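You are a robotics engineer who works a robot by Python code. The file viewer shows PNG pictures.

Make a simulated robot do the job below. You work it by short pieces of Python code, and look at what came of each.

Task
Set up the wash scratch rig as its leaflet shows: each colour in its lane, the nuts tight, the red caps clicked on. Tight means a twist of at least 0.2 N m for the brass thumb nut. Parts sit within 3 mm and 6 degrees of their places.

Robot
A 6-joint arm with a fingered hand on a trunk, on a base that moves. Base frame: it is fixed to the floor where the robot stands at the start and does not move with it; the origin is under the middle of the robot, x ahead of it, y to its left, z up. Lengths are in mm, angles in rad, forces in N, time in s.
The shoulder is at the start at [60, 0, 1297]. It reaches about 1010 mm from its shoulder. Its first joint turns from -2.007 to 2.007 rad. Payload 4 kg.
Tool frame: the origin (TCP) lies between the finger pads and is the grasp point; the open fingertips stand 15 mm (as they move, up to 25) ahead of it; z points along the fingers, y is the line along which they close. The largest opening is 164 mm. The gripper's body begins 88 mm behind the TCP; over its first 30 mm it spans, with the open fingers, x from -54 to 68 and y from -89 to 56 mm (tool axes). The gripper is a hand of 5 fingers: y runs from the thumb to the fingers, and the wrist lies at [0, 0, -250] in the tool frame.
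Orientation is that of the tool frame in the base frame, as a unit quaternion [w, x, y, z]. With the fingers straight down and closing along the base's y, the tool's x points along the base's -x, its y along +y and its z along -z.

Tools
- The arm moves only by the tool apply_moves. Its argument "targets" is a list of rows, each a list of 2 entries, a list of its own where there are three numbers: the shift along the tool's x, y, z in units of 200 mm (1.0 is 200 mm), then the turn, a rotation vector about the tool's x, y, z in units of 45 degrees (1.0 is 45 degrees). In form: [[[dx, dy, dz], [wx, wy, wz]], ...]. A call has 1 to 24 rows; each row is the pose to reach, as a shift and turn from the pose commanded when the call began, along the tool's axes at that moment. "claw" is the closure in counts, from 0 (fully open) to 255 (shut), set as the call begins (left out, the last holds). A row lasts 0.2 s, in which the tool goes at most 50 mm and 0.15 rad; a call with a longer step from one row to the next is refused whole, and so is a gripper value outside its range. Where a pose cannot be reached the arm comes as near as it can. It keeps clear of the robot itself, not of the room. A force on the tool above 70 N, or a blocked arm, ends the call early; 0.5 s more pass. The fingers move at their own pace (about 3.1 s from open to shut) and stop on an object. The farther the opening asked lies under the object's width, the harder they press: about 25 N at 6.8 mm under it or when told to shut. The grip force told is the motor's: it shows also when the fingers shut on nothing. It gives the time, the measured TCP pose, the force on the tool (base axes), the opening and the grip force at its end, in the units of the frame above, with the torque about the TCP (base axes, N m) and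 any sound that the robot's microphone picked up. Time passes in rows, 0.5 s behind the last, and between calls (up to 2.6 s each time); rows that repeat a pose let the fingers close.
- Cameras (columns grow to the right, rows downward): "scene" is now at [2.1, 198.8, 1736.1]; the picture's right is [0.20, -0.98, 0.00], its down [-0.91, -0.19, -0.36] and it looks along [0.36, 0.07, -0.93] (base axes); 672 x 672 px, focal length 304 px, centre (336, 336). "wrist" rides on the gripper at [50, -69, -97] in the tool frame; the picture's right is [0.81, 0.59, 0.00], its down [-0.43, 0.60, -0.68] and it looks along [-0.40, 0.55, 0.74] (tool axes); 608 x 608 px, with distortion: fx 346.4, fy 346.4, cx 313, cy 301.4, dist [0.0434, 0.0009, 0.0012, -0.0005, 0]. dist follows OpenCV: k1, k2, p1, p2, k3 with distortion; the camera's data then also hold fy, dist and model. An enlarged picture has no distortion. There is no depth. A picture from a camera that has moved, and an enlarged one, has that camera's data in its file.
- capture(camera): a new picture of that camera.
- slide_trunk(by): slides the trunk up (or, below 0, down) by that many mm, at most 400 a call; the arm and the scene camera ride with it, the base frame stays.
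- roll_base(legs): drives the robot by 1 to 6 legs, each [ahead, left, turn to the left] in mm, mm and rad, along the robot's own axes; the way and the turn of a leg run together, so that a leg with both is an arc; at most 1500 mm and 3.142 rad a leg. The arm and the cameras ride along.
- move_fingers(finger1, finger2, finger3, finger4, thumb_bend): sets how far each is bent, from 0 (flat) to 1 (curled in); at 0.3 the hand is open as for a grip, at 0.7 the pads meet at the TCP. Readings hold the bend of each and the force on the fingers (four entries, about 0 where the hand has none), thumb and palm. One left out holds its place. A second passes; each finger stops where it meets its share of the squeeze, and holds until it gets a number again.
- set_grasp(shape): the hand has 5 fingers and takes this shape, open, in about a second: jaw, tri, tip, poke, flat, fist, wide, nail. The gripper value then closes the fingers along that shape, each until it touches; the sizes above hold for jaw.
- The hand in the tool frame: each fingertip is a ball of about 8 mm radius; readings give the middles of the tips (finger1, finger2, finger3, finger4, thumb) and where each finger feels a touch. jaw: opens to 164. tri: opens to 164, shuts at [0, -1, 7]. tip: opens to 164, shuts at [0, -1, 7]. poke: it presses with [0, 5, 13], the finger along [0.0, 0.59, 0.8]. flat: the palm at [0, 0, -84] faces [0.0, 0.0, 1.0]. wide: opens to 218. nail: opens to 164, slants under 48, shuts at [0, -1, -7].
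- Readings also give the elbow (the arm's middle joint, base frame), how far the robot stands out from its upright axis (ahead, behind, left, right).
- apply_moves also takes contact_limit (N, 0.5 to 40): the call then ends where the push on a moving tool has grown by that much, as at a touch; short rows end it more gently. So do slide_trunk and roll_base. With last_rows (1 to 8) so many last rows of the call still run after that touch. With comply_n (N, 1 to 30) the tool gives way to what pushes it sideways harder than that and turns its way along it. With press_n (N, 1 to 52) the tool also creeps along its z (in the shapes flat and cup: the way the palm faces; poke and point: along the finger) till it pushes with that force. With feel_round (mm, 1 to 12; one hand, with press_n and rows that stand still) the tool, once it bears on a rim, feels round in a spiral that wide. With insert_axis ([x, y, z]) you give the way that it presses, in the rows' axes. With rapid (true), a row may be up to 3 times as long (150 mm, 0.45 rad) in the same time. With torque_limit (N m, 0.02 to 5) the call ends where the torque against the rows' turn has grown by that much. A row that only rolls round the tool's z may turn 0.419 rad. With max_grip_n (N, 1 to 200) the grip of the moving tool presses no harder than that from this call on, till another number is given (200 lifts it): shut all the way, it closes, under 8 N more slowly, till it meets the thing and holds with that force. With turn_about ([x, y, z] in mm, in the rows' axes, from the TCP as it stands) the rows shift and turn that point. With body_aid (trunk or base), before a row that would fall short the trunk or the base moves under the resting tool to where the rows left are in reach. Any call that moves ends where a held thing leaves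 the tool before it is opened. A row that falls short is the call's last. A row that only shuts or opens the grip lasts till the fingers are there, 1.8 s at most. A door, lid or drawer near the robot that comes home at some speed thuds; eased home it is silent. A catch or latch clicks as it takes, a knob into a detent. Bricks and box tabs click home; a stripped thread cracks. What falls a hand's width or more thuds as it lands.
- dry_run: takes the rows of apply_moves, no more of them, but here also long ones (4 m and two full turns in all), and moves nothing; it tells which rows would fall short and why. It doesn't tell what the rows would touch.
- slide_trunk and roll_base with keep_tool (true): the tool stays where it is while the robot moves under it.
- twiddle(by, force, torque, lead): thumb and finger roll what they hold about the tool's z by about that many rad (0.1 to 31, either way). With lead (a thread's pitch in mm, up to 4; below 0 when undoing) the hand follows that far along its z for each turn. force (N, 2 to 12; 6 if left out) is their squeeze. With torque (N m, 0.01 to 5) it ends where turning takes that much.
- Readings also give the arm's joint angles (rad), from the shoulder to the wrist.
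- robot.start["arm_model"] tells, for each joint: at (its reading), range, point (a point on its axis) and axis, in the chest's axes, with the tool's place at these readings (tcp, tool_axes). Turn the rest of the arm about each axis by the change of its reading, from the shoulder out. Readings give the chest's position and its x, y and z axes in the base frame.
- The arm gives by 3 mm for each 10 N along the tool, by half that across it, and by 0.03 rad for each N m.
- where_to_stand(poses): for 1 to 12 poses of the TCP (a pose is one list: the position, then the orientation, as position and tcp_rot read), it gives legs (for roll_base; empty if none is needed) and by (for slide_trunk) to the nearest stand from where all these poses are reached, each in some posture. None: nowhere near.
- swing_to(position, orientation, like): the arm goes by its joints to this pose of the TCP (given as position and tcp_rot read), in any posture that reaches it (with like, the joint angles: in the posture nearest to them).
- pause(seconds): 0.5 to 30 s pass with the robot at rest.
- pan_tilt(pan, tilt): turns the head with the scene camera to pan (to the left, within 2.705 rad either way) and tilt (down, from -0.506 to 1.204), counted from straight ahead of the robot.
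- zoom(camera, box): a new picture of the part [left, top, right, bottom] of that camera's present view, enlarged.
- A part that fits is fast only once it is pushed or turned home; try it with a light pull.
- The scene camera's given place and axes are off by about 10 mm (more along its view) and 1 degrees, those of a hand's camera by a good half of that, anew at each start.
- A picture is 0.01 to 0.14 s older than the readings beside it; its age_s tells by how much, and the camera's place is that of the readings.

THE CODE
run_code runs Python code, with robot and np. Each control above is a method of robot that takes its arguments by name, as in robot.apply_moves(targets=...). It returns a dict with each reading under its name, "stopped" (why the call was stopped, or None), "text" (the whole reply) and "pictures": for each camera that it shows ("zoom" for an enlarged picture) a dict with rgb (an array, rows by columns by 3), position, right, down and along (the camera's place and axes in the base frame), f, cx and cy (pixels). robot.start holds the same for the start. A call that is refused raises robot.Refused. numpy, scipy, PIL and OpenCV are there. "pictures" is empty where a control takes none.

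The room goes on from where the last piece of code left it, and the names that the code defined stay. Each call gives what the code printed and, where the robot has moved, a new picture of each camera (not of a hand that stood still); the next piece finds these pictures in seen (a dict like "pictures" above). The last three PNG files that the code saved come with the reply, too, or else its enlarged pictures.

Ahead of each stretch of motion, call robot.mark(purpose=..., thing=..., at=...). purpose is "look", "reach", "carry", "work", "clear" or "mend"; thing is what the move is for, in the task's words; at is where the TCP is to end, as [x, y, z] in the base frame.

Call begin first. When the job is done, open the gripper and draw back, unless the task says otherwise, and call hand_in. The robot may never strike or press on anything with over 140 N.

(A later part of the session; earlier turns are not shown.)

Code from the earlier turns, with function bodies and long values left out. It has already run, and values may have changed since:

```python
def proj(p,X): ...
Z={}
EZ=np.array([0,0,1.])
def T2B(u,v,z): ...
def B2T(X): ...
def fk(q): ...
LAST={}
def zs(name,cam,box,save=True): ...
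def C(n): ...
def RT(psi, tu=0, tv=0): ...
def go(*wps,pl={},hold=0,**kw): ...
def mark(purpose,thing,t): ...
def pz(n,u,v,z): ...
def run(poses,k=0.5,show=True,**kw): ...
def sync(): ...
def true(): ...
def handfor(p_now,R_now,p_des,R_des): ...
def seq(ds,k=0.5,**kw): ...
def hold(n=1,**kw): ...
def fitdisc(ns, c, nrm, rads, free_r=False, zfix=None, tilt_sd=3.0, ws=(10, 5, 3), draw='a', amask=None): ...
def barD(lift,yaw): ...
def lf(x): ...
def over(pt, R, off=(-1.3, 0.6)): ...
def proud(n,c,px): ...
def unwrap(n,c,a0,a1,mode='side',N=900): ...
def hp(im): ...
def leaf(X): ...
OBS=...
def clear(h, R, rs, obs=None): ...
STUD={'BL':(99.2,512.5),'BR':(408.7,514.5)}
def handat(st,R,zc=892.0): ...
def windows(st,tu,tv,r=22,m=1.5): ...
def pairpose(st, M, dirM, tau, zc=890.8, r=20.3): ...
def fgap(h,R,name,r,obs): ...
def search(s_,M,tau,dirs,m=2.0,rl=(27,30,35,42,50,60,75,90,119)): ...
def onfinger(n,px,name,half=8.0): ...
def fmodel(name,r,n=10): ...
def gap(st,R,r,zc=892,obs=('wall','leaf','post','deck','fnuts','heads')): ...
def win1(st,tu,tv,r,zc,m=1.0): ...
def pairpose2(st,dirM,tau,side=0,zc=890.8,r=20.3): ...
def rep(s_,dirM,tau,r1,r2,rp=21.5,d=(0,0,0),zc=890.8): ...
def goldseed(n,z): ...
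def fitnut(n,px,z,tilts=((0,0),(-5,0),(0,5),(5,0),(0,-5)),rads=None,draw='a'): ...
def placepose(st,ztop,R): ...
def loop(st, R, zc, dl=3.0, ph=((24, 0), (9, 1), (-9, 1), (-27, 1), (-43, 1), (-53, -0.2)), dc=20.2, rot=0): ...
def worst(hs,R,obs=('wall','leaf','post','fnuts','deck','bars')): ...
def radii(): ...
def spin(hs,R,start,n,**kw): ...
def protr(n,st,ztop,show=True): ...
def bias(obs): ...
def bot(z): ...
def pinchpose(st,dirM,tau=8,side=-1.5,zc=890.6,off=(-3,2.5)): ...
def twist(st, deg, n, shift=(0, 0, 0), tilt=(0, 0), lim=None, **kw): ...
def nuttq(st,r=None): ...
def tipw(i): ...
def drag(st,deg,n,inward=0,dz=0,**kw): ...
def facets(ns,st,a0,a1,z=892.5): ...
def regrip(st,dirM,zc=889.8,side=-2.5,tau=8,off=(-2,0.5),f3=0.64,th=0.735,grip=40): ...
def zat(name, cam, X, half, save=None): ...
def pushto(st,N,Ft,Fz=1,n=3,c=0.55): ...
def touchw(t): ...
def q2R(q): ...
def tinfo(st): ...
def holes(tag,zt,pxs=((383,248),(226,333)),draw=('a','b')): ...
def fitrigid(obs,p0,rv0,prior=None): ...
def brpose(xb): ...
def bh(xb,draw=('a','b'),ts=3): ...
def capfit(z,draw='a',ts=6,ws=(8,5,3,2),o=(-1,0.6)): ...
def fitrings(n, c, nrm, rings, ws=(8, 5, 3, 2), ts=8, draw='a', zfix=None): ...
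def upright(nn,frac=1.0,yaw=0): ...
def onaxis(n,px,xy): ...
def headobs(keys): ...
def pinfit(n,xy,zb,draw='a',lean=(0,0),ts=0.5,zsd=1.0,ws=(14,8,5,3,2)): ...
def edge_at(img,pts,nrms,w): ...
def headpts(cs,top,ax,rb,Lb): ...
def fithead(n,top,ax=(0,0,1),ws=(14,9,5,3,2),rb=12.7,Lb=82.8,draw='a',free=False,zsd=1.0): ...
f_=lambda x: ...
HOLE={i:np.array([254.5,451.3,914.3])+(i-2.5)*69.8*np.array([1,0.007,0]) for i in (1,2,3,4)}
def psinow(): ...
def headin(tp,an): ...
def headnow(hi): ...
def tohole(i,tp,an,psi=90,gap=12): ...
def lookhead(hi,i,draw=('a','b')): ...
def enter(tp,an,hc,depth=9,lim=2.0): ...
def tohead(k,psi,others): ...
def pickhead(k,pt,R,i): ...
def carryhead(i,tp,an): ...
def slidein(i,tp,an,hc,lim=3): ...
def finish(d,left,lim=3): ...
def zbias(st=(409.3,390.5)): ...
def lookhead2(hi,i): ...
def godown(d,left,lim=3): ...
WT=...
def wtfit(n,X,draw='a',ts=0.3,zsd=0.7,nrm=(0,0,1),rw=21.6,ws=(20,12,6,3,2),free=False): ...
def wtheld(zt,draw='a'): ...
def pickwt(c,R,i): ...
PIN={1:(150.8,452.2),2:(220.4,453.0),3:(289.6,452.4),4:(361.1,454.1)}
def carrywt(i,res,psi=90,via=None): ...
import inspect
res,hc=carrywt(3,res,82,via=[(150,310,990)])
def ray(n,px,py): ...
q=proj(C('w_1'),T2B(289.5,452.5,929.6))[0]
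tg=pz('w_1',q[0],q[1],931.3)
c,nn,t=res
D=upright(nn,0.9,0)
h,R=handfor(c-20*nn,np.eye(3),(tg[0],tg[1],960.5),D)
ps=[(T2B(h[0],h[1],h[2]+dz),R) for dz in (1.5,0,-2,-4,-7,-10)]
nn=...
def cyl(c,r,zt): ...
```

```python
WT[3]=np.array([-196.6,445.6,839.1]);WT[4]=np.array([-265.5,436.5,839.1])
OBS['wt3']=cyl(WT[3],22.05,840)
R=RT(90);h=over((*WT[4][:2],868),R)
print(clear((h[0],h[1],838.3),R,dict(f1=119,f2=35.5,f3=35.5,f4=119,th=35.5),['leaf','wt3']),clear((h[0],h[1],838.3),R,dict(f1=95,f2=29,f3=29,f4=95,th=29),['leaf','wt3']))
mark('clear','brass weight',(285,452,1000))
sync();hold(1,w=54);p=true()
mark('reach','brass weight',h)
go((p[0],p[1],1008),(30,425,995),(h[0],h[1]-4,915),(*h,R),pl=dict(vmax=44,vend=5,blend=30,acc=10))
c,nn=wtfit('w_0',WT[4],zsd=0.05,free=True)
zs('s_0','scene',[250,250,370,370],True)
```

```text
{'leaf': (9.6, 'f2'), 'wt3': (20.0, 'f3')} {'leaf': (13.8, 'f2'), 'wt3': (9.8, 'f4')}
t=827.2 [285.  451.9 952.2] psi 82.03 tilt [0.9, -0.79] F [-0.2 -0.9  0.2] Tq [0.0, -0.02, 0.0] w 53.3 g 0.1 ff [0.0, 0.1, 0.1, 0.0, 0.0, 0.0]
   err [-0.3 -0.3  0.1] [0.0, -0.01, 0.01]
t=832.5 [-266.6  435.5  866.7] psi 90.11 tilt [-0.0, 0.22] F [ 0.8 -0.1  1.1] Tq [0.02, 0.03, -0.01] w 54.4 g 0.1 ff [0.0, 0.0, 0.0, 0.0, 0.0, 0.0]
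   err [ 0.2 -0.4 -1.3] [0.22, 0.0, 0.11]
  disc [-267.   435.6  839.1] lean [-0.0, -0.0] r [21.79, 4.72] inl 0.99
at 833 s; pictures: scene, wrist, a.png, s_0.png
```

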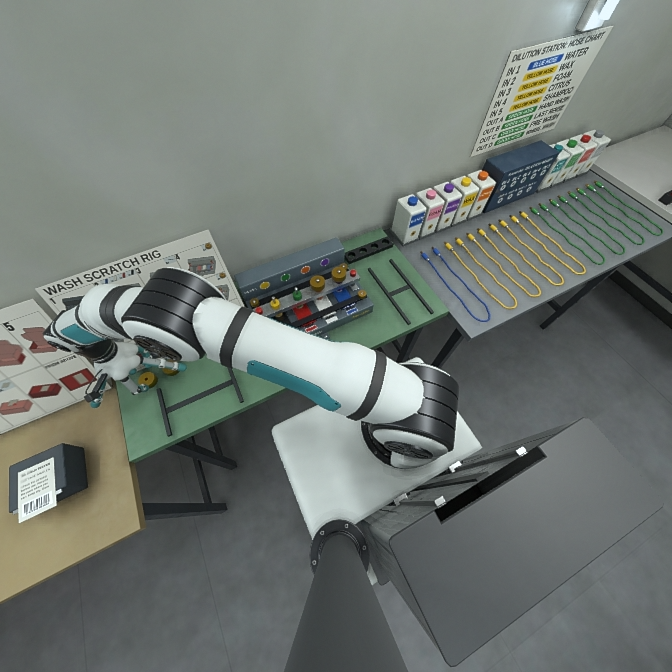

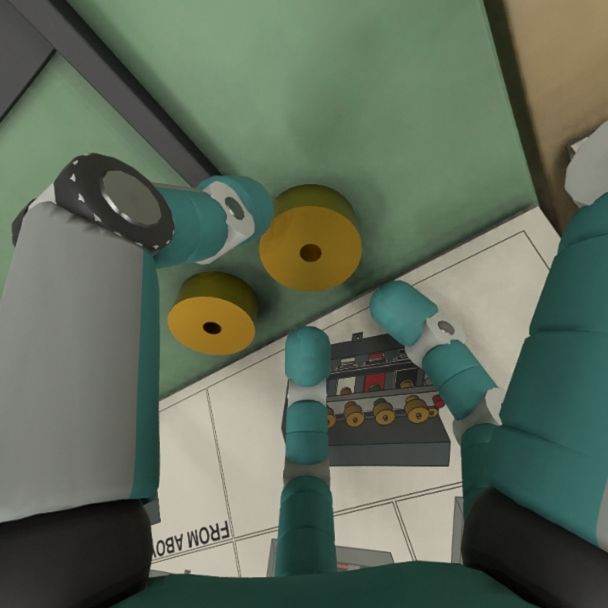

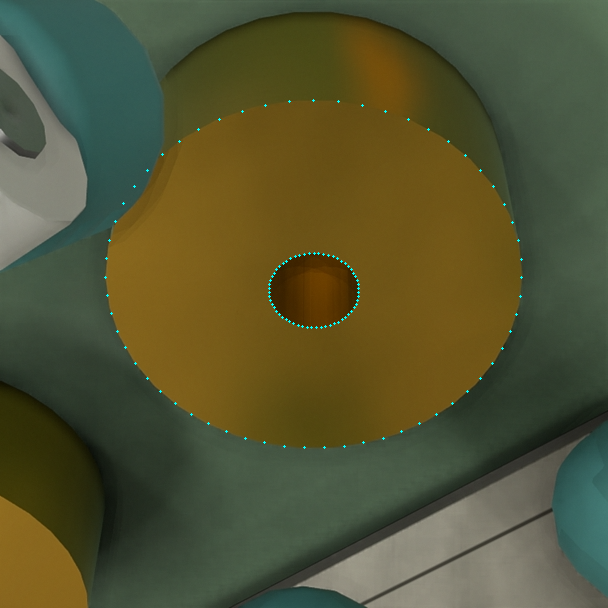

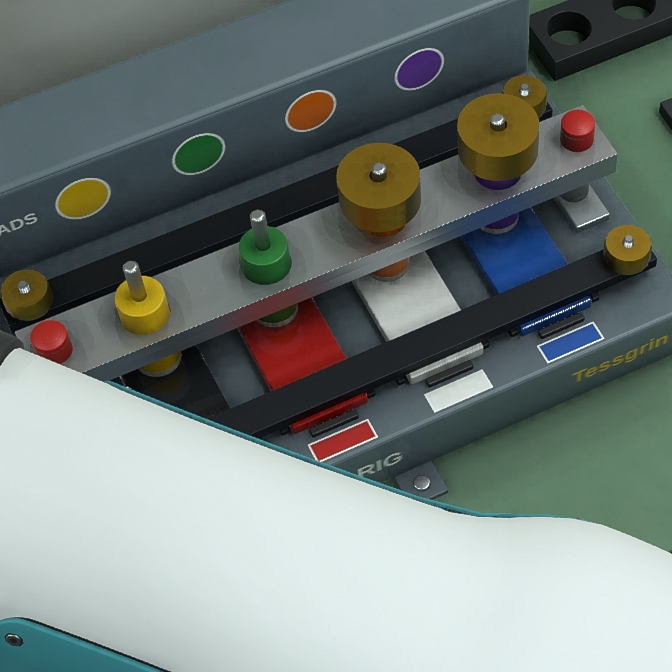

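```python
cc,nn=fitdisc('w_0',T2B(*c),EZ,[22.05,4.78],tilt_sd=0.3,ws=(5,3,2),draw=None);c=B2T(cc)
def pickwt(c,R,i,dz=-1.6):
    h=over(c,R);sync();z=c[2]+dz;mark('reach','brass weight',(h[0],h[1],z))
    go((h[0],h[1],z+12,R),(h[0],h[1],z,R),pl=dict(vmax=14,vend=3),contact_limit=3,k=0)
    if LAST['stopped'] and true()[2]>z+2: return None
    sync();hold(1,w=38,max_grip_n=14);sync();zg=true()[2]
    mark('carry','brass weight',HOLE[i]+[0,0,37])
    seq([(0,0,2),(0,0,6),(0,0,11)],k=0);print(LAST['fingertips'])
    return wtheld(zg-c[2])
res=pickwt(c,R,2);print(res)
```

```text
disc [-266.4  436.4  837.6] lean [-0.0, -0.0] r [22.05, 4.78] inl 0.99
t=834.2 [-268.5  435.   838.2] psi 89.87 tilt [0.06, -0.35] F [-0.4  0.2  0.9] Tq [0.03, 0.01, -0.01] w 54.4 g 0.1 ff [0.1, 0.1, 0.1, 0.0, 0.0, 0.0]
   err [-0.8 -0.8  2.2] [-0.35, -0.06, -0.13]
t=835.7 [-268.5  435.2  838.4] psi 89.85 tilt [0.02, -0.33] F [ 0.  -0.9  0. ] Tq [-0.03, 0.02, -0.01] w 40.9 g 13.4 ff [0.0, 5.7, 7.2, 0.0, 10.6, 0.0]
   | touch: [-, [11.9, 16.2, 6.3], [-13.1, 20.2, 5.3], -, [-1.3, -19.3, 6.2]]
   err [-0.   0.2  0.2] [0.02, 0.04, -0.01]
t=836.8 [-268.3  436.3  848.5] psi 89.71 tilt [0.02, -0.3] F [ 0.3  0.7 -1.6] Tq [-0.01, 0.01, 0.03] w 41.2 g 12.4 ff [0.0, 5.2, 6.9, 0.1, 9.0, 0.0]
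   | touch: [-, [12.0, 17.5, 5.1], [-13.3, 20.5, 5.8], -, [-0.8, -21.9, 5.7]]
   err [ 0.2  1.1 -1. ] [0.03, -0.0, -0.14]
[[97.0, -30.5, 2.5], [15.4, 21.8, 5.6], [-16.6, 24.1, 5.5], [-89.0, -29.3, 5.5], [0.1, -25.4, 6.3]]
  disc [-266.   437.5  849.7] lean [0.1, -0.2] r [22.05, 4.78] inl 0.99
   in tool [-2.4  1.2 -1.3]
(array([-266. ,  437.5,  849.7]), array([ 0., -0.,  1.]), array([-2.4,  1.2, -1.3]))
at 837 s; pictures: scene, wrist, a.png
```

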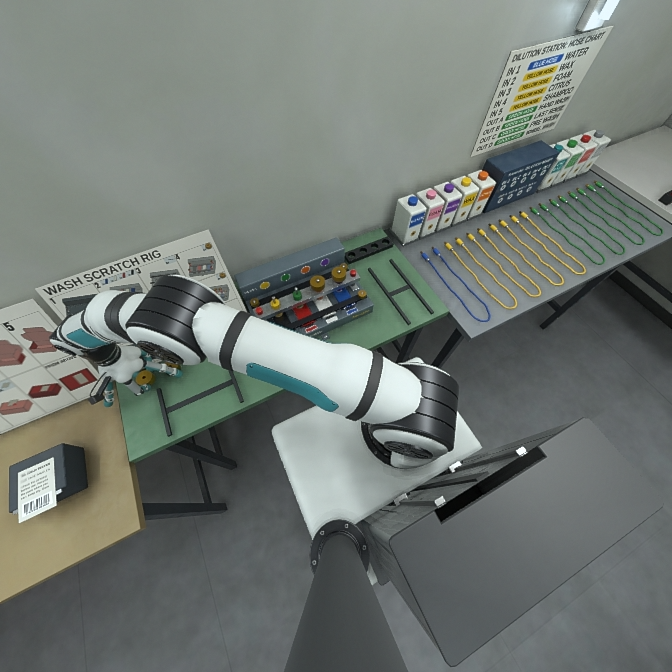

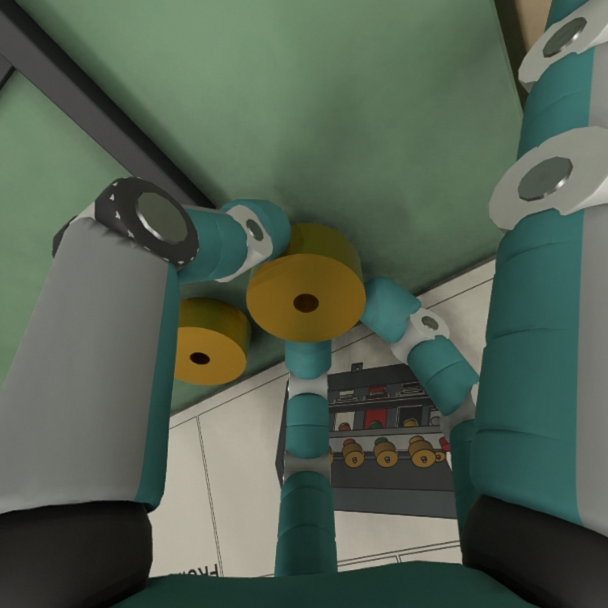

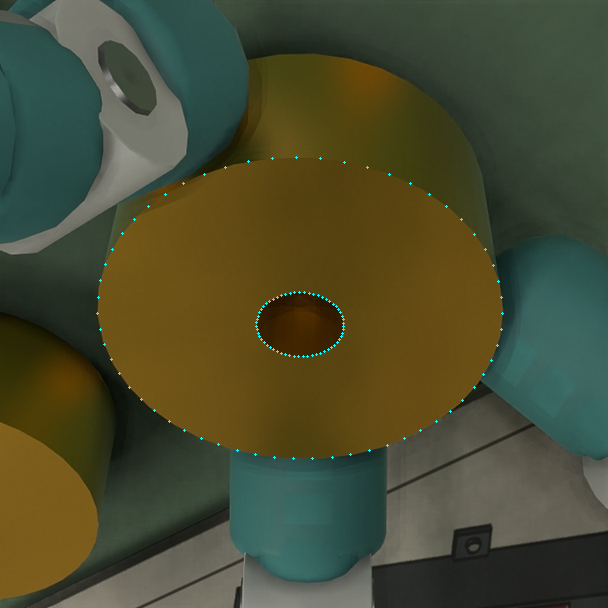

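```python
PIN[2]=(219.4,452.0)
def carrywt(i,res,psi=82):
    c,nn,t=res;sync();D=upright(nn,0.7,psi-psinow());h,R=handfor(c-20*nn,np.eye(3),(*PIN[i],966),D);p=true()
    go((p[0],p[1]-2,p[2]+75),(-20,435,1008,R),(h[0],h[1],1012),(*h,R),pl=dict(vmax=38,vend=5,blend=45,acc=10));print(LAST['fingertips'])
    res=wtheld(t[2]);zat('w_1','wrist',(*PIN[i],931),50,False)
    hc,_,_=fitrings('w_1',(*PIN[i],931.3),(0,0,1),[(12.9,0.3,0.01,True),(3.95,0,0.01,True)],ws=(20,14,9,5,3,2),ts=0.05,zfix=(931.3,0.002),draw='b')
    return res,hc
res,hc=carrywt(2,res,82);print(res,hc,true())
```

```text
t=841.4 [217.2 450.9 985.8] psi 82.14 tilt [0.1, -0.62] F [ 0.8 -0.6 -2.7] Tq [-0.04, -0.03, -0.01] w 41.2 g 11.9 ff [0.0, 5.2, 7.4, 0.0, 8.6, 0.0]
   | touch: [-, [11.0, 18.2, 4.9], [-13.7, 19.8, 6.5], -, [-1.5, -21.3, 5.8]]
   err [ 0.3 -0.1  1. ] [-0.17, -0.04, 0.14]
[[97.3, -31.9, 1.9], [14.8, 21.5, 6.6], [-18.0, 23.3, 5.9], [-89.0, -29.3, 5.5], [0.1, -25.4, 6.3]]
  disc [220.1 451.9 986.9] lean [0.1, 0.2] r [22.05, 4.78] inl 0.99
   in tool [-2.7  1.3 -1.2]
  rings [219.3 452.  931.3] lean [-0.0, -0.0] depths [0.3, -0.0] inl 0.78
(array([220.1, 451.9, 986.9]), array([0., 0., 1.]), array([-2.7,  1.3, -1.2])) [219.3 452.  931.3] [217.2 450.9 985.8]
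at 841 s; pictures: scene, wrist, a.png, b.png
```

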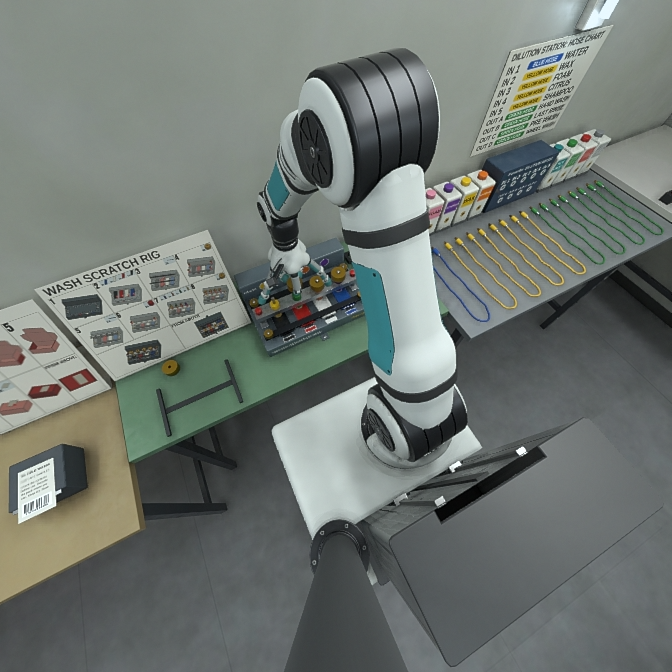

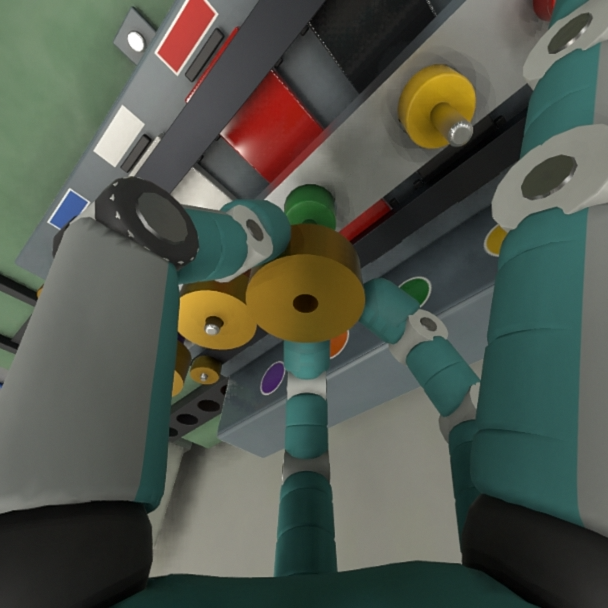

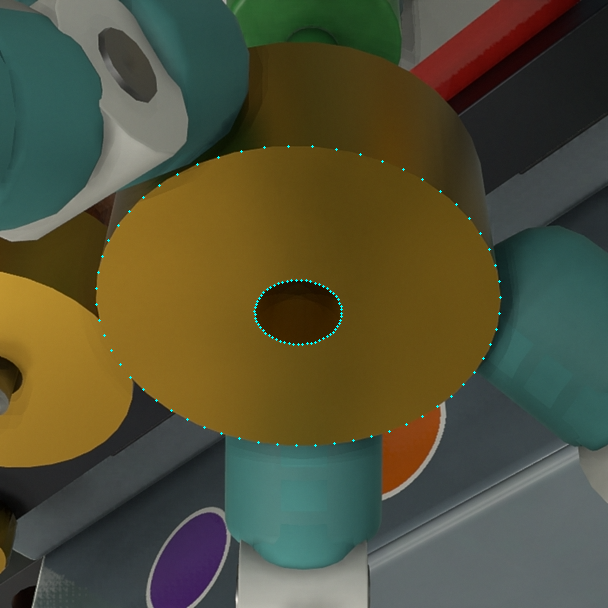

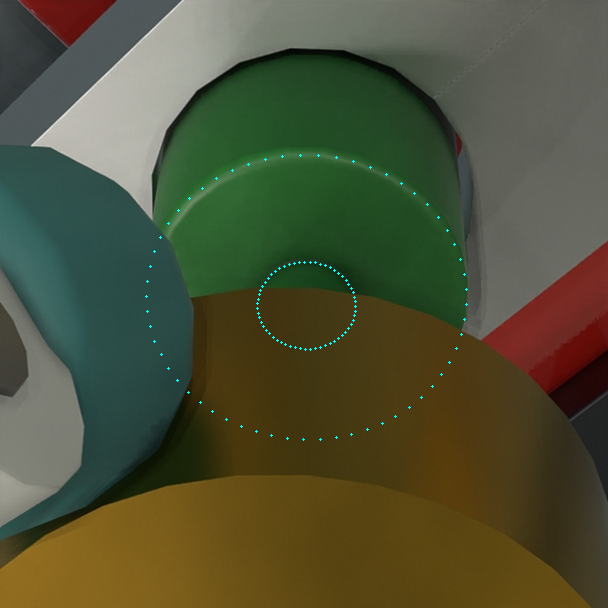

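```python
def setwt(res,hc):
    c,nn,t=res;d=np.array(hc)-(c-20*nn);H=-d[2];sync();p=true();mark('carry','brass weight',p+d)
    zz=[3,H-28.5,H-26,H-24,H-21,H-16,H-11,H-6.5,H-3.5,H-1.5,H,H+1.5,H+3]
    seq([(d[0],d[1],-z) for z in zz],k=0,contact_limit=3);print(true(),LAST['stopped'],LAST['ft_force'])
    print(wtheld(t[2]))
setwt(res,hc)
```

```text
t=844.3 [216.7 451.1 950.3] psi 82.22 tilt [0.14, -0.68] F [-0.  -0.1 -1.6] Tq [-0.02, -0.0, 0.04] w 42.3 g 14.2 ff [0.1, 6.6, 8.7, 0.0, 10.9, 0.0]
   | touch: [-, [11.2, 18.4, 5.0], [-13.9, 18.6, 5.7], -, [-1.2, -20.9, 5.1]]
   | stopped in row 12: the force on the tool changed by as much as was asked; the commanded pose now lies on the row's line, as far along as the tool got
[216.7 451.1 950.3] stopped in row 12: the force on the tool changed by as much as was asked; the commanded pose now lies on the row's line, as far along as the tool got [-0.1, -0.1, -1.6]
  disc [219.4 451.9 952. ] lean [0.3, -0.1] r [22.05, 4.78] inl 0.92
   in tool [-2.6  1.2 -1.7]
(array([219.4, 451.9, 952. ]), array([ 0., -0.,  1.]), array([-2.6,  1.2, -1.7]))
at 844 s; pictures: scene, wrist, a.png
```

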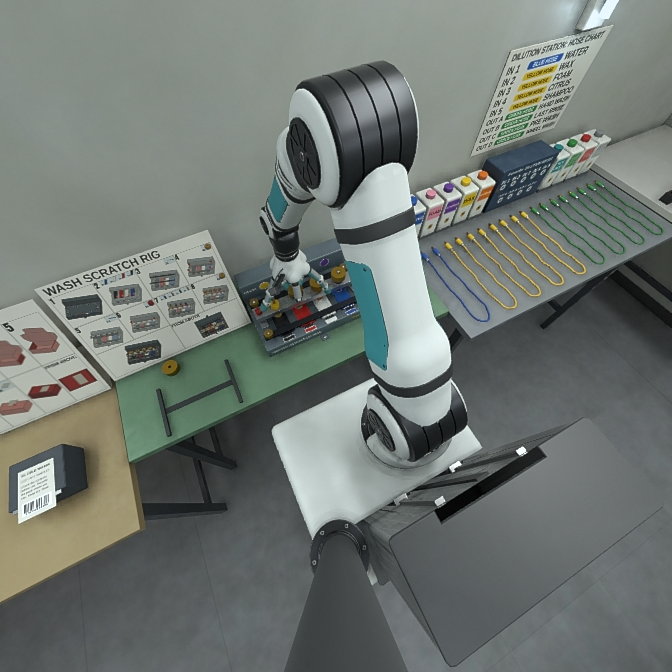

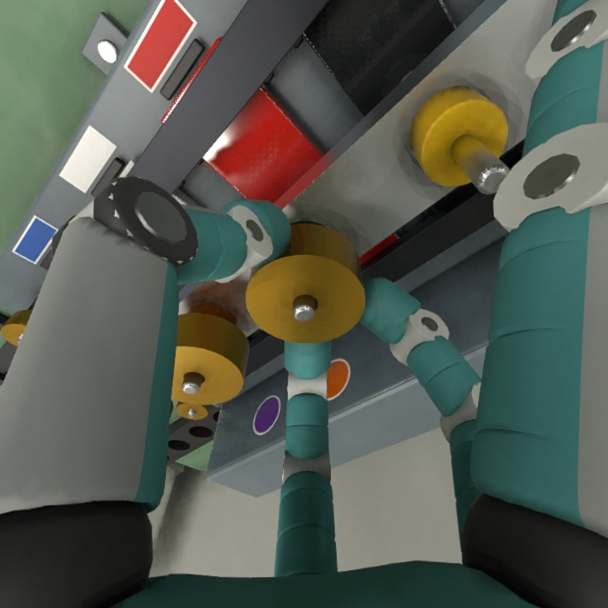

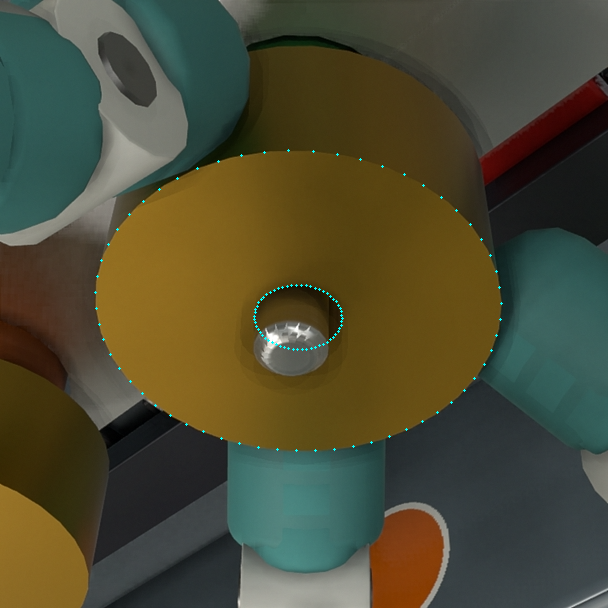

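```python
zs('s_1','scene',[140,335,200,395],True)
cc,nn=fitdisc('s_1',T2B(*WT[3]),EZ,[22.05],zfix=(839.6,0.05),tilt_sd=0.1,ws=(24,14,8,4),draw=None);print(B2T(cc))
im=Z['s_1']['rgb'].astype(float).sum(2)
for px in (60,150,450,550):
    col=im[:,px];g=np.diff(col);py=int(np.argmin(g[100:500]))+100;print(px,py,pz('s_1',px,py+0.5,822))
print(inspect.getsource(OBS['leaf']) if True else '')
R_=RT(90)
for r_ in (34,35,35.5):
    h_=over((*WT[3][:2],837.5),R_);print(r_,clear(h_,R_,dict(f1=119,f2=r_,f3=r_,f4=119,th=r_),['leaf']))
```

```text
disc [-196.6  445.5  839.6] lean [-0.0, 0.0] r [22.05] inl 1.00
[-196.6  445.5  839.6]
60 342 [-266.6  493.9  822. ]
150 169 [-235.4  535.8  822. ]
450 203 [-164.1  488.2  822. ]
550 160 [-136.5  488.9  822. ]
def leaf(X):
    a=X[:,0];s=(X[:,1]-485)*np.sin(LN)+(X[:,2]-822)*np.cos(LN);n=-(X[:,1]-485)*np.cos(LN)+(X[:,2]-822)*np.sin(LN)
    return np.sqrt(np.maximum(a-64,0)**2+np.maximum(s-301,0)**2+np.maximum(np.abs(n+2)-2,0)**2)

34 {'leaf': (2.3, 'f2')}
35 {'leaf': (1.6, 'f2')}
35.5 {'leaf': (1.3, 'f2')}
at 844 s; pictures: s_1.png
```

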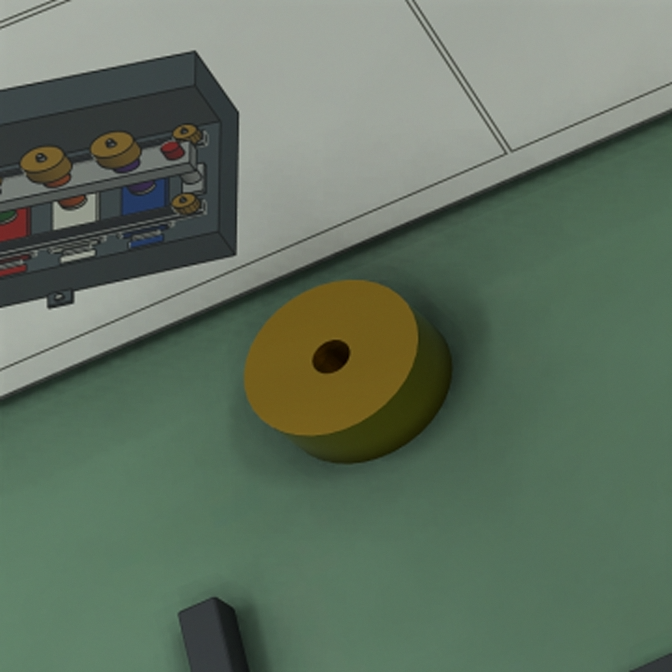

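```python
zs('s_0','scene',[125,335,245,455],False);print(pz('s_0',565,140,832),pz('s_0',185,303,832))
R=RT(90);h=over((*WT[3][:2],868),R);h[1]-=1.5
mark('clear','brass weight',(217,451,1000))
sync();hold(1,w=54);p=true()
mark('reach','brass weight',h)
go((p[0],p[1],1008),(20,430,995),(h[0],h[1]-5,915),(*h,R),pl=dict(vmax=44,vend=5,blend=30,acc=10))
c,nn=wtfit('w_0',WT[3],zsd=0.05,free=True)
cc,nn=fitdisc('w_0',T2B(*c),EZ,[22.05,4.78],tilt_sd=0.3,ws=(5,3,2),draw=None);c=B2T(cc)
zs('s_0','scene',[250,250,370,370],True)
```

```text
[-44.3 397.  832. ] [-242.9  396.   832. ]
t=845.8 [215.9 452.6 951. ] psi 82.20 tilt [0.04, -0.71] F [-0.  -0.8 -0.6] Tq [-0.02, -0.03, 0.0] w 52.7 g 0.1 ff [0.0, 0.0, 0.0, 0.0, 0.0, 0.0]
   err [-0.9  1.5  0.7] [-0.03, 0.1, -0.02]
t=849.8 [-199.8  444.9  867.4] psi 89.63 tilt [-0.01, 0.22] F [-0.6 -0.1 -0.3] Tq [0.01, -0.0, -0.02] w 54.0 g 0.0 ff [0.0, 0.0, 0.0, 0.0, 0.1, 0.0]
   err [-1.9  1.4 -0.6] [0.22, 0.01, -0.37]
  disc [-198.1  445.   839.1] lean [-0.0, -0.0] r [21.89, 4.74] inl 1.00
  disc [-197.7  445.6  838.2] lean [-0.0, -0.0] r [22.05, 4.78] inl 1.00
at 850 s; pictures: scene, wrist, a.png, s_0.png
```

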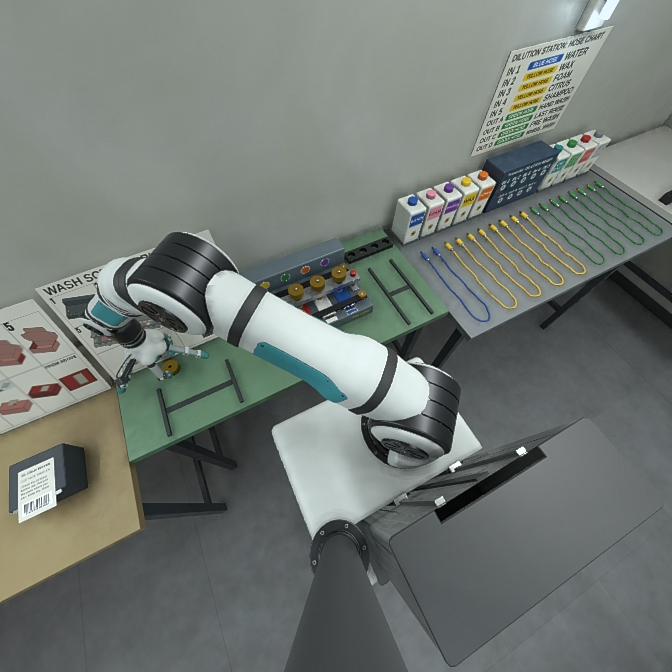

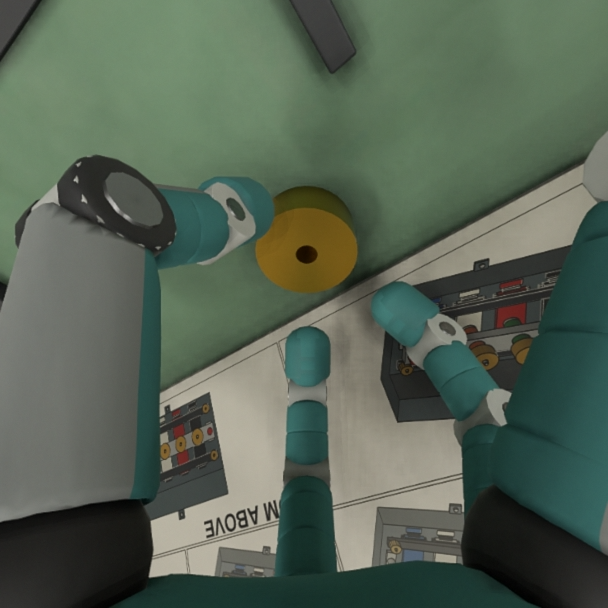

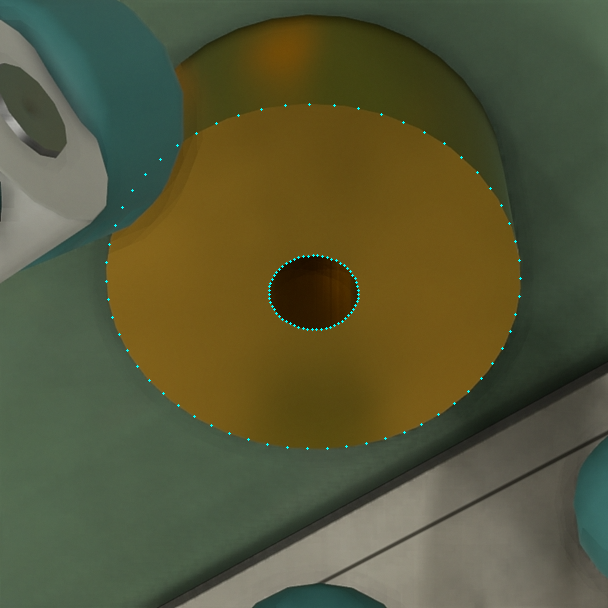

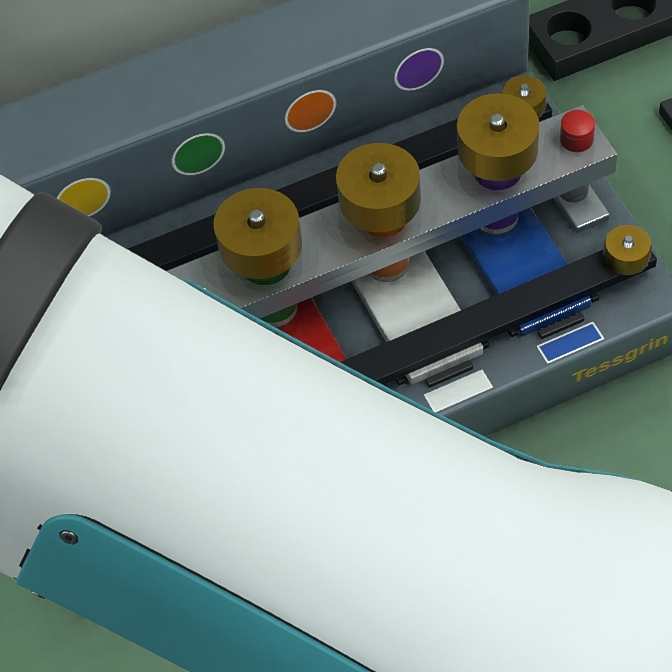

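```python
res=pickwt(c+[0,-0.5,0],R,1,dz=-1.4);print(res)
```

```text
t=851.6 [-199.4  445.2  836.3] psi 90.13 tilt [-0.11, 0.27] F [-0.3 -1.4  1.2] Tq [0.05, -0.01, 0.06] w 53.7 g 0.1 ff [0.1, 1.5, 0.0, 0.1, 0.0, 0.1]
   | touch: [-, [29.8, 48.1, -3.8], -, -, -]
   err [-0.4  0.7 -0.4] [0.27, 0.11, 0.13]
t=852.9 [-199.9  443.8  834.4] psi 90.18 tilt [0.0, 0.03] F [-0.8  0.2 -0.3] Tq [0.0, -0.05, -0.02] w 42.0 g 14.1 ff [0.1, 5.8, 6.2, 0.0, 9.8, 0.1]
   | touch: [-, [11.2, 17.6, 6.0], [-13.1, 19.1, 4.7], -, [-1.4, -20.9, 5.2]]
   err [-0.5 -1.4 -1.9] [-0.25, -0.11, 0.04]
t=854.0 [-197.7  446.4  848.9] psi 90.20 tilt [-0.04, 0.11] F [ 0.   0.3 -2.5] Tq [0.02, 0.0, 0.05] w 42.0 g 14.0 ff [0.1, 5.9, 6.4, 0.0, 9.9, 0.0]
   | touch: [-, [10.3, 18.2, 6.0], [-13.4, 19.2, 5.2], -, [-1.7, -22.0, 5.3]]
   err [2.2 2.6 3.5] [0.08, 0.04, 0.02]
[[90.2, -29.5, 4.3], [16.3, 21.4, 6.3], [-16.9, 23.5, 5.4], [-90.0, -28.9, 4.3], [-0.1, -25.4, 6.2]]
  disc [-195.5  447.3  852.2] lean [-0.1, -0.1] r [22.05, 4.78] inl 0.99
   in tool [-2.3  0.8 -3.3]
(array([-195.5,  447.3,  852.2]), array([-0., -0.,  1.]), array([-2.3,  0.8, -3.3]))
at 854 s; pictures: scene, wrist, a.png
```

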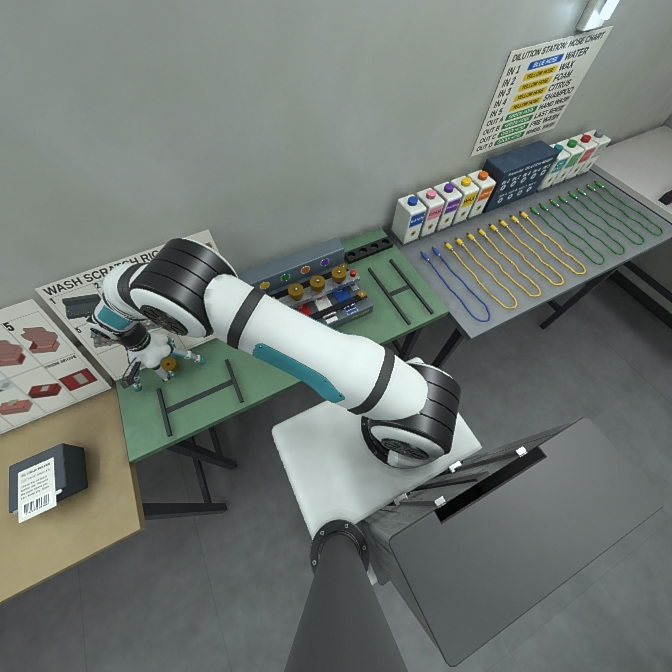

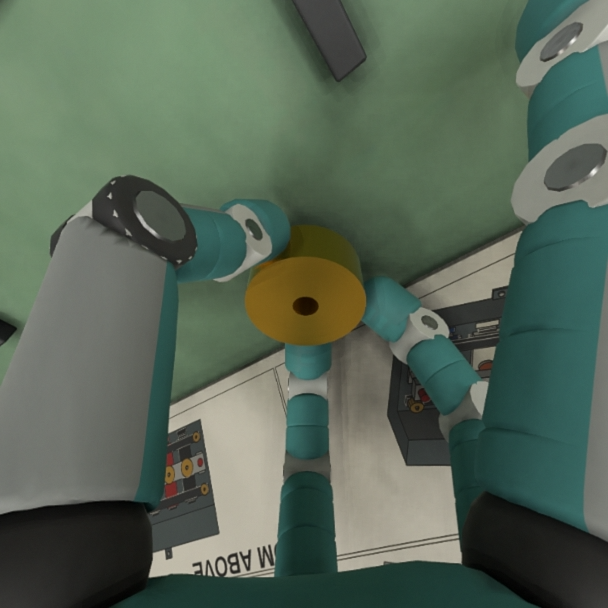

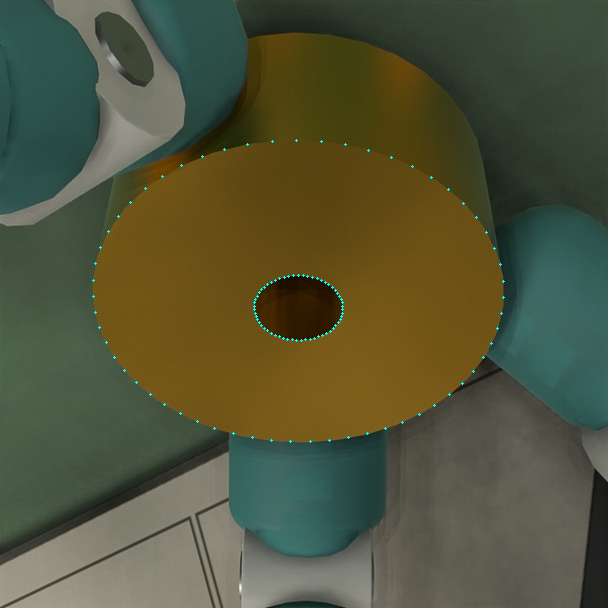

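```python
PIN[1]=(149.8,451.3)
res,hc=carrywt(1,res,82);print(res,hc,true())
```

```text
t=857.9 [149.  450.9 983.3] psi 82.18 tilt [0.17, 0.03] F [ 0.4  0.7 -2.2] Tq [-0.01, 0.02, -0.01] w 42.3 g 14.1 ff [0.0, 6.2, 7.4, 0.0, 9.6, 0.0]
   | touch: [-, [10.4, 18.1, 6.2], [-12.5, 18.8, 5.2], -, [-1.7, -20.7, 5.9]]
   err [1.5 0.1 0.6] [0.01, -0.24, 0.18]
[[90.2, -29.5, 4.3], [14.8, 21.9, 5.7], [-16.9, 23.5, 5.4], [-88.6, -29.1, 5.0], [-0.1, -25.4, 6.2]]
  disc [151.6 451.6 986.6] lean [0.2, -0.2] r [22.05, 4.78] inl 1.00
   in tool [-2.5  1.  -3.3]
  rings [150.3 451.6 931.3] lean [0.0, -0.0] depths [0.3, -0.0] inl 0.76
(array([151.6, 451.6, 986.6]), array([ 0., -0.,  1.]), array([-2.5,  1. , -3.3])) [150.3 451.6 931.3] [149.  450.9 983.3]
at 858 s; pictures: scene, wrist, a.png, b.png
```

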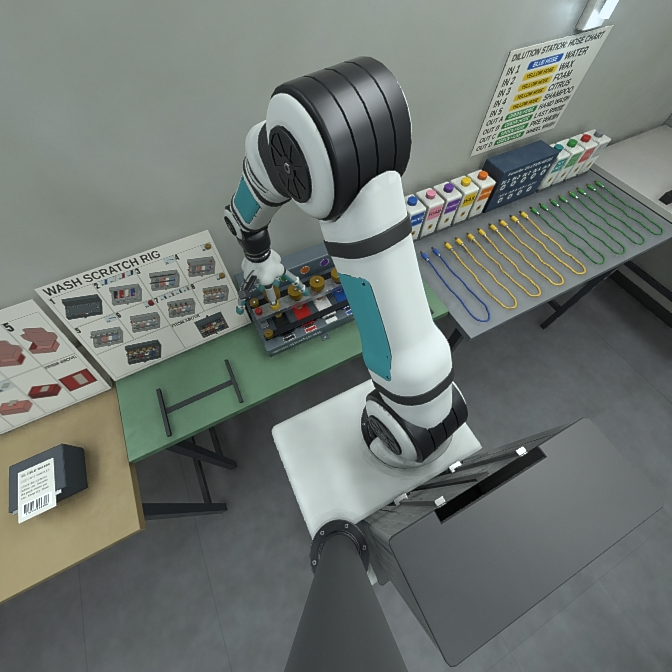

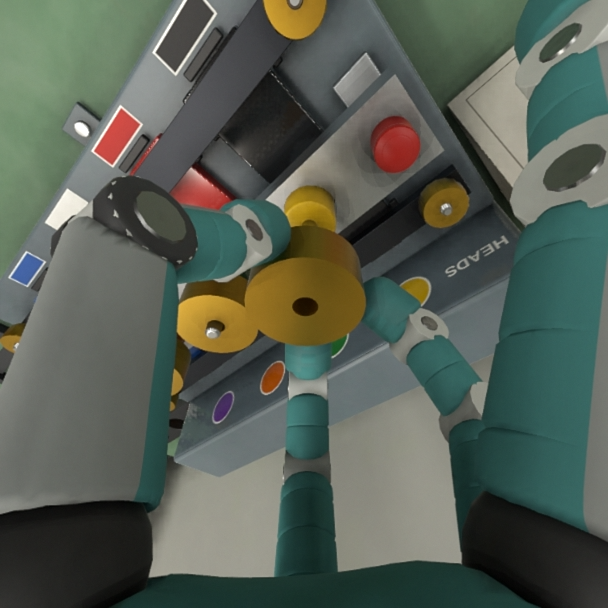

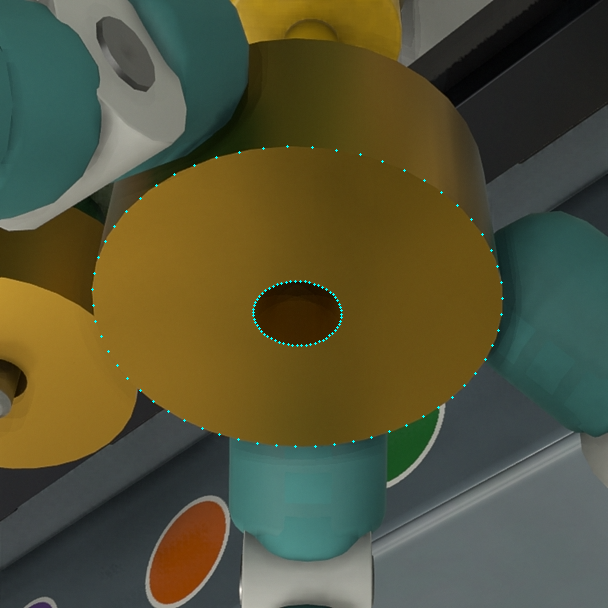

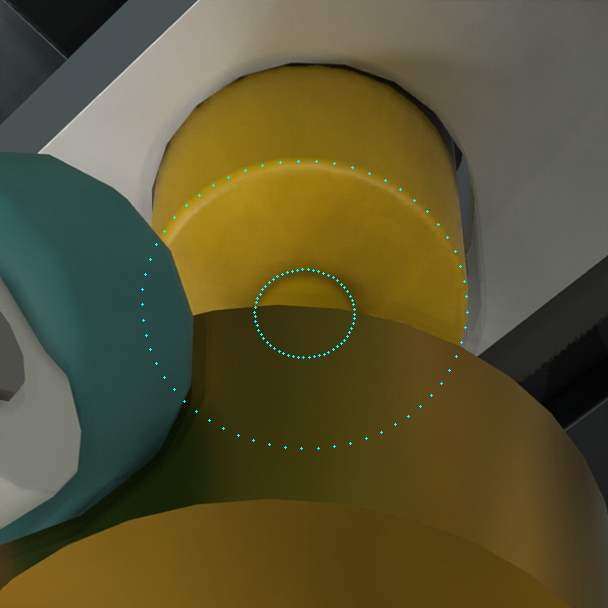

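```python
setwt(res,np.array([150.1,451.9,931.3]))
```

```text
t=861.1 [145.3 450.4 948.5] psi 82.35 tilt [0.18, -0.13] F [ 0.2 -0.2 -0.6] Tq [-0.04, 0.01, -0.03] w 42.3 g 14.6 ff [0.0, 6.7, 8.2, 0.0, 9.8, 0.1]
   | touch: [-, [11.1, 17.9, 6.2], [-12.7, 20.2, 4.6], -, [-1.1, -20.6, 5.7]]
   | stopped in row 13: the force on the tool changed by as much as was asked; the commanded pose now lies on the row's line, as far along as the tool got
[145.3 450.4 948.5] stopped in row 13: the force on the tool changed by as much as was asked; the commanded pose now lies on the row's line, as far along as the tool got [0.0, -0.3, -0.6]
  disc [147.8 451.  951.9] lean [-0.2, -0.1] r [22.05, 4.78] inl 0.93
   in tool [-2.4  0.9 -3.4]
(array([147.8, 451. , 951.9]), array([-0., -0.,  1.]), array([-2.4,  0.9, -3.4]))
at 861 s; pictures: scene, wrist, a.png
```

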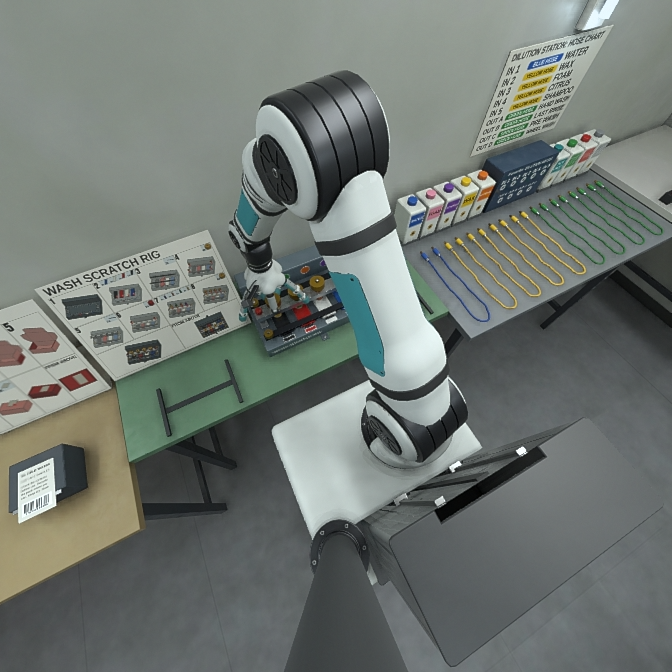

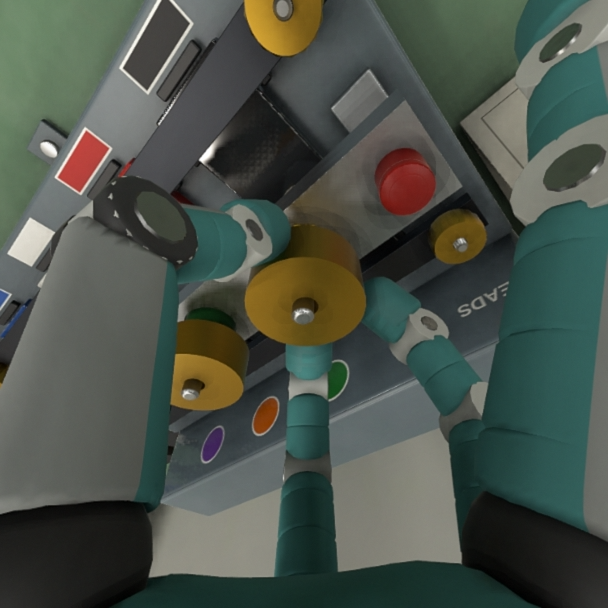

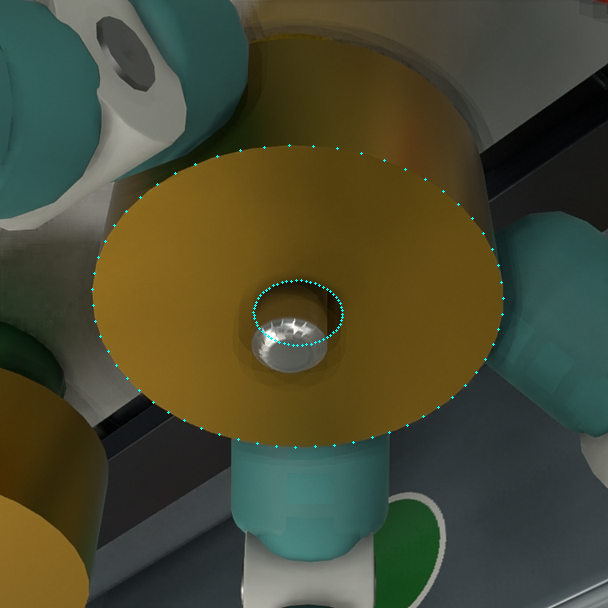

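```python
zat('w_1','wrist',(99.3,450.4,928),50,False)
cc,_=fitdisc('w_1',T2B(99.3,450.4,929),EZ,[9.5],zfix=(929.5,0.5),tilt_sd=0.1,ws=(20,12,6,3),draw='a',free_r=True)
zat('w_2','wrist',(219.4,451.9,952),70,False)
cc,_=fitdisc('w_2',T2B(219.4,451.9,951.9),EZ,[22.05,4.78],zfix=(951.9,0.3),tilt_sd=0.3,ws=(16,10,5,3,2),draw='b')
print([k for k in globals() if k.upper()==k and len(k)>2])
zat('w_3','wrist',(99,510,892),50,False)
try:
    print(STUD)
except Exception as e: print(e)
```

```text
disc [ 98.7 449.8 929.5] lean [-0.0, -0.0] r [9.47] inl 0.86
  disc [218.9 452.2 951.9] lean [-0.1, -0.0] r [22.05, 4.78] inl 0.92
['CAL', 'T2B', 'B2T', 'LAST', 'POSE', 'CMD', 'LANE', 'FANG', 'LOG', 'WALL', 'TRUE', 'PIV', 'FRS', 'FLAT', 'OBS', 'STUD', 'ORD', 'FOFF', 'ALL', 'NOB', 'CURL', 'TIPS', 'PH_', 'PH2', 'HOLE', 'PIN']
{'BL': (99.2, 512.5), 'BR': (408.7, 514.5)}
at 861 s; pictures: a.png, b.png
```

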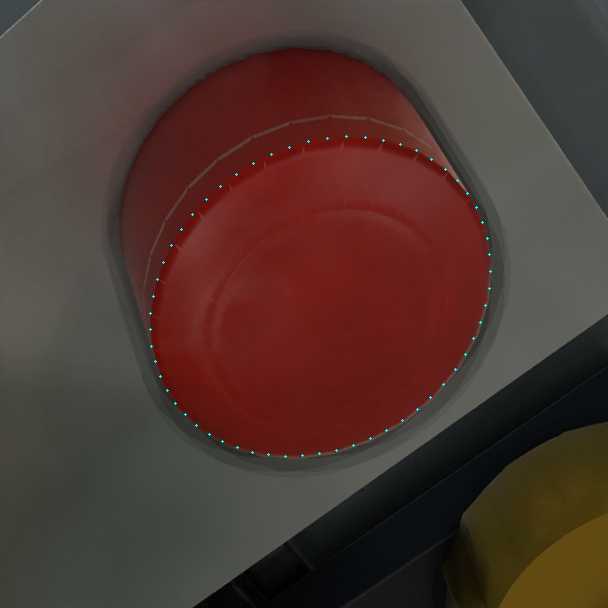

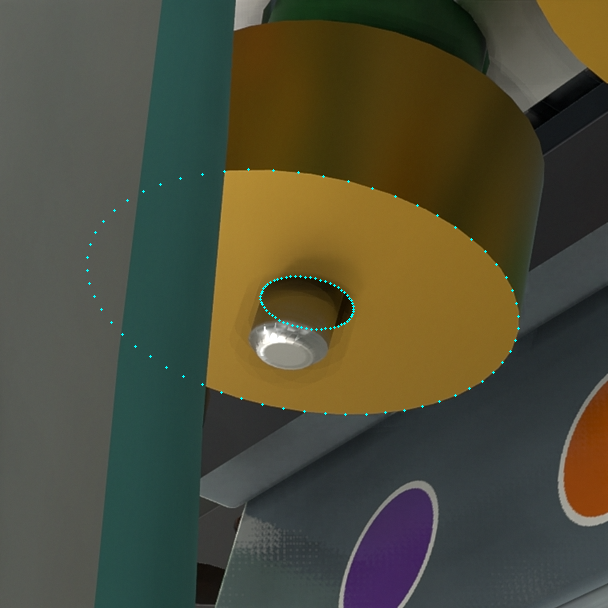

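```python
mark('carry','brass weight',(146.5,449.9,948.5))
sync();seq([(1.2,-0.5,0.2)],k=0,contact_limit=4);print(wtheld(-3.4,draw=None))
mark('clear','brass weight',(185,375,1085))
sync();hold(1,w=56);p=true()
go((p[0],p[1],1000),pl=dict(vmax=30,vend=30,acc=10))
go((p[0]+3,p[1]-8,1040),(185,375,1085,RT(85)),pl=dict(vmax=36,vend=8,acc=20),claw=0)
```

```text
t=861.6 [147.8 449.2 947.8] psi 82.28 tilt [0.15, 0.05] F [ 0.1 -0.7 -2.7] Tq [-0.01, 0.01, 0.0] w 42.3 g 13.8 ff [0.0, 6.7, 8.1, 0.0, 9.5, 0.1]
   | touch: [-, [10.8, 18.2, 6.0], [-12.6, 19.6, 4.9], -, [-1.3, -20.9, 6.5]]
   err [ 1.3 -0.8 -0.8] [0.18, 0.04, -0.07]
  disc [150.3 449.7 951.2] lean [-0.1, -0.3] r [22.05, 4.78] inl 0.88
   in tool [-2.4  0.9 -3.4]
(array([150.3, 449.7, 951.2]), array([-0., -0.,  1.]), array([-2.4,  0.9, -3.4]))
t=863.1 [148.3 449.6 948.4] psi 82.28 tilt [0.15, 0.03] F [ 0.8 -0.2  0.7] Tq [0.01, 0.01, -0.02] w 57.8 g 0.1 ff [0.1, 0.0, 0.1, 0.1, 0.0, 0.1]
   err [0.4 0.4 0.6] [-0.02, -0.01, -0.0]
t=864.5 [149.  451.7 999.9] psi 82.20 tilt [0.22, -0.01] F [ 0.9 -0.8 -0.6] Tq [-0.02, 0.01, 0.01] w 57.0 g 0.1 ff [0.0, 0.1, 0.0, 0.1, 0.0, 0.0]
   err [ 0.7  2.1 -0.1] [-0.05, -0.07, -0.08]
t=866.8 [ 183.2  373.8 1086.2] psi 84.80 tilt [-0.13, 0.02] F [-0.4 -0.4 -0.1] Tq [-0.05, -0.0, -0.04] w 164.1 g 0.1 ff [0.1, 0.0, 0.1, 0.1, 0.0, 0.1]
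   err [-1.8 -1.2  1.2] [0.02, 0.13, -0.2]
at 867 s; pictures: scene, wrist, 1862_zoom.png
```

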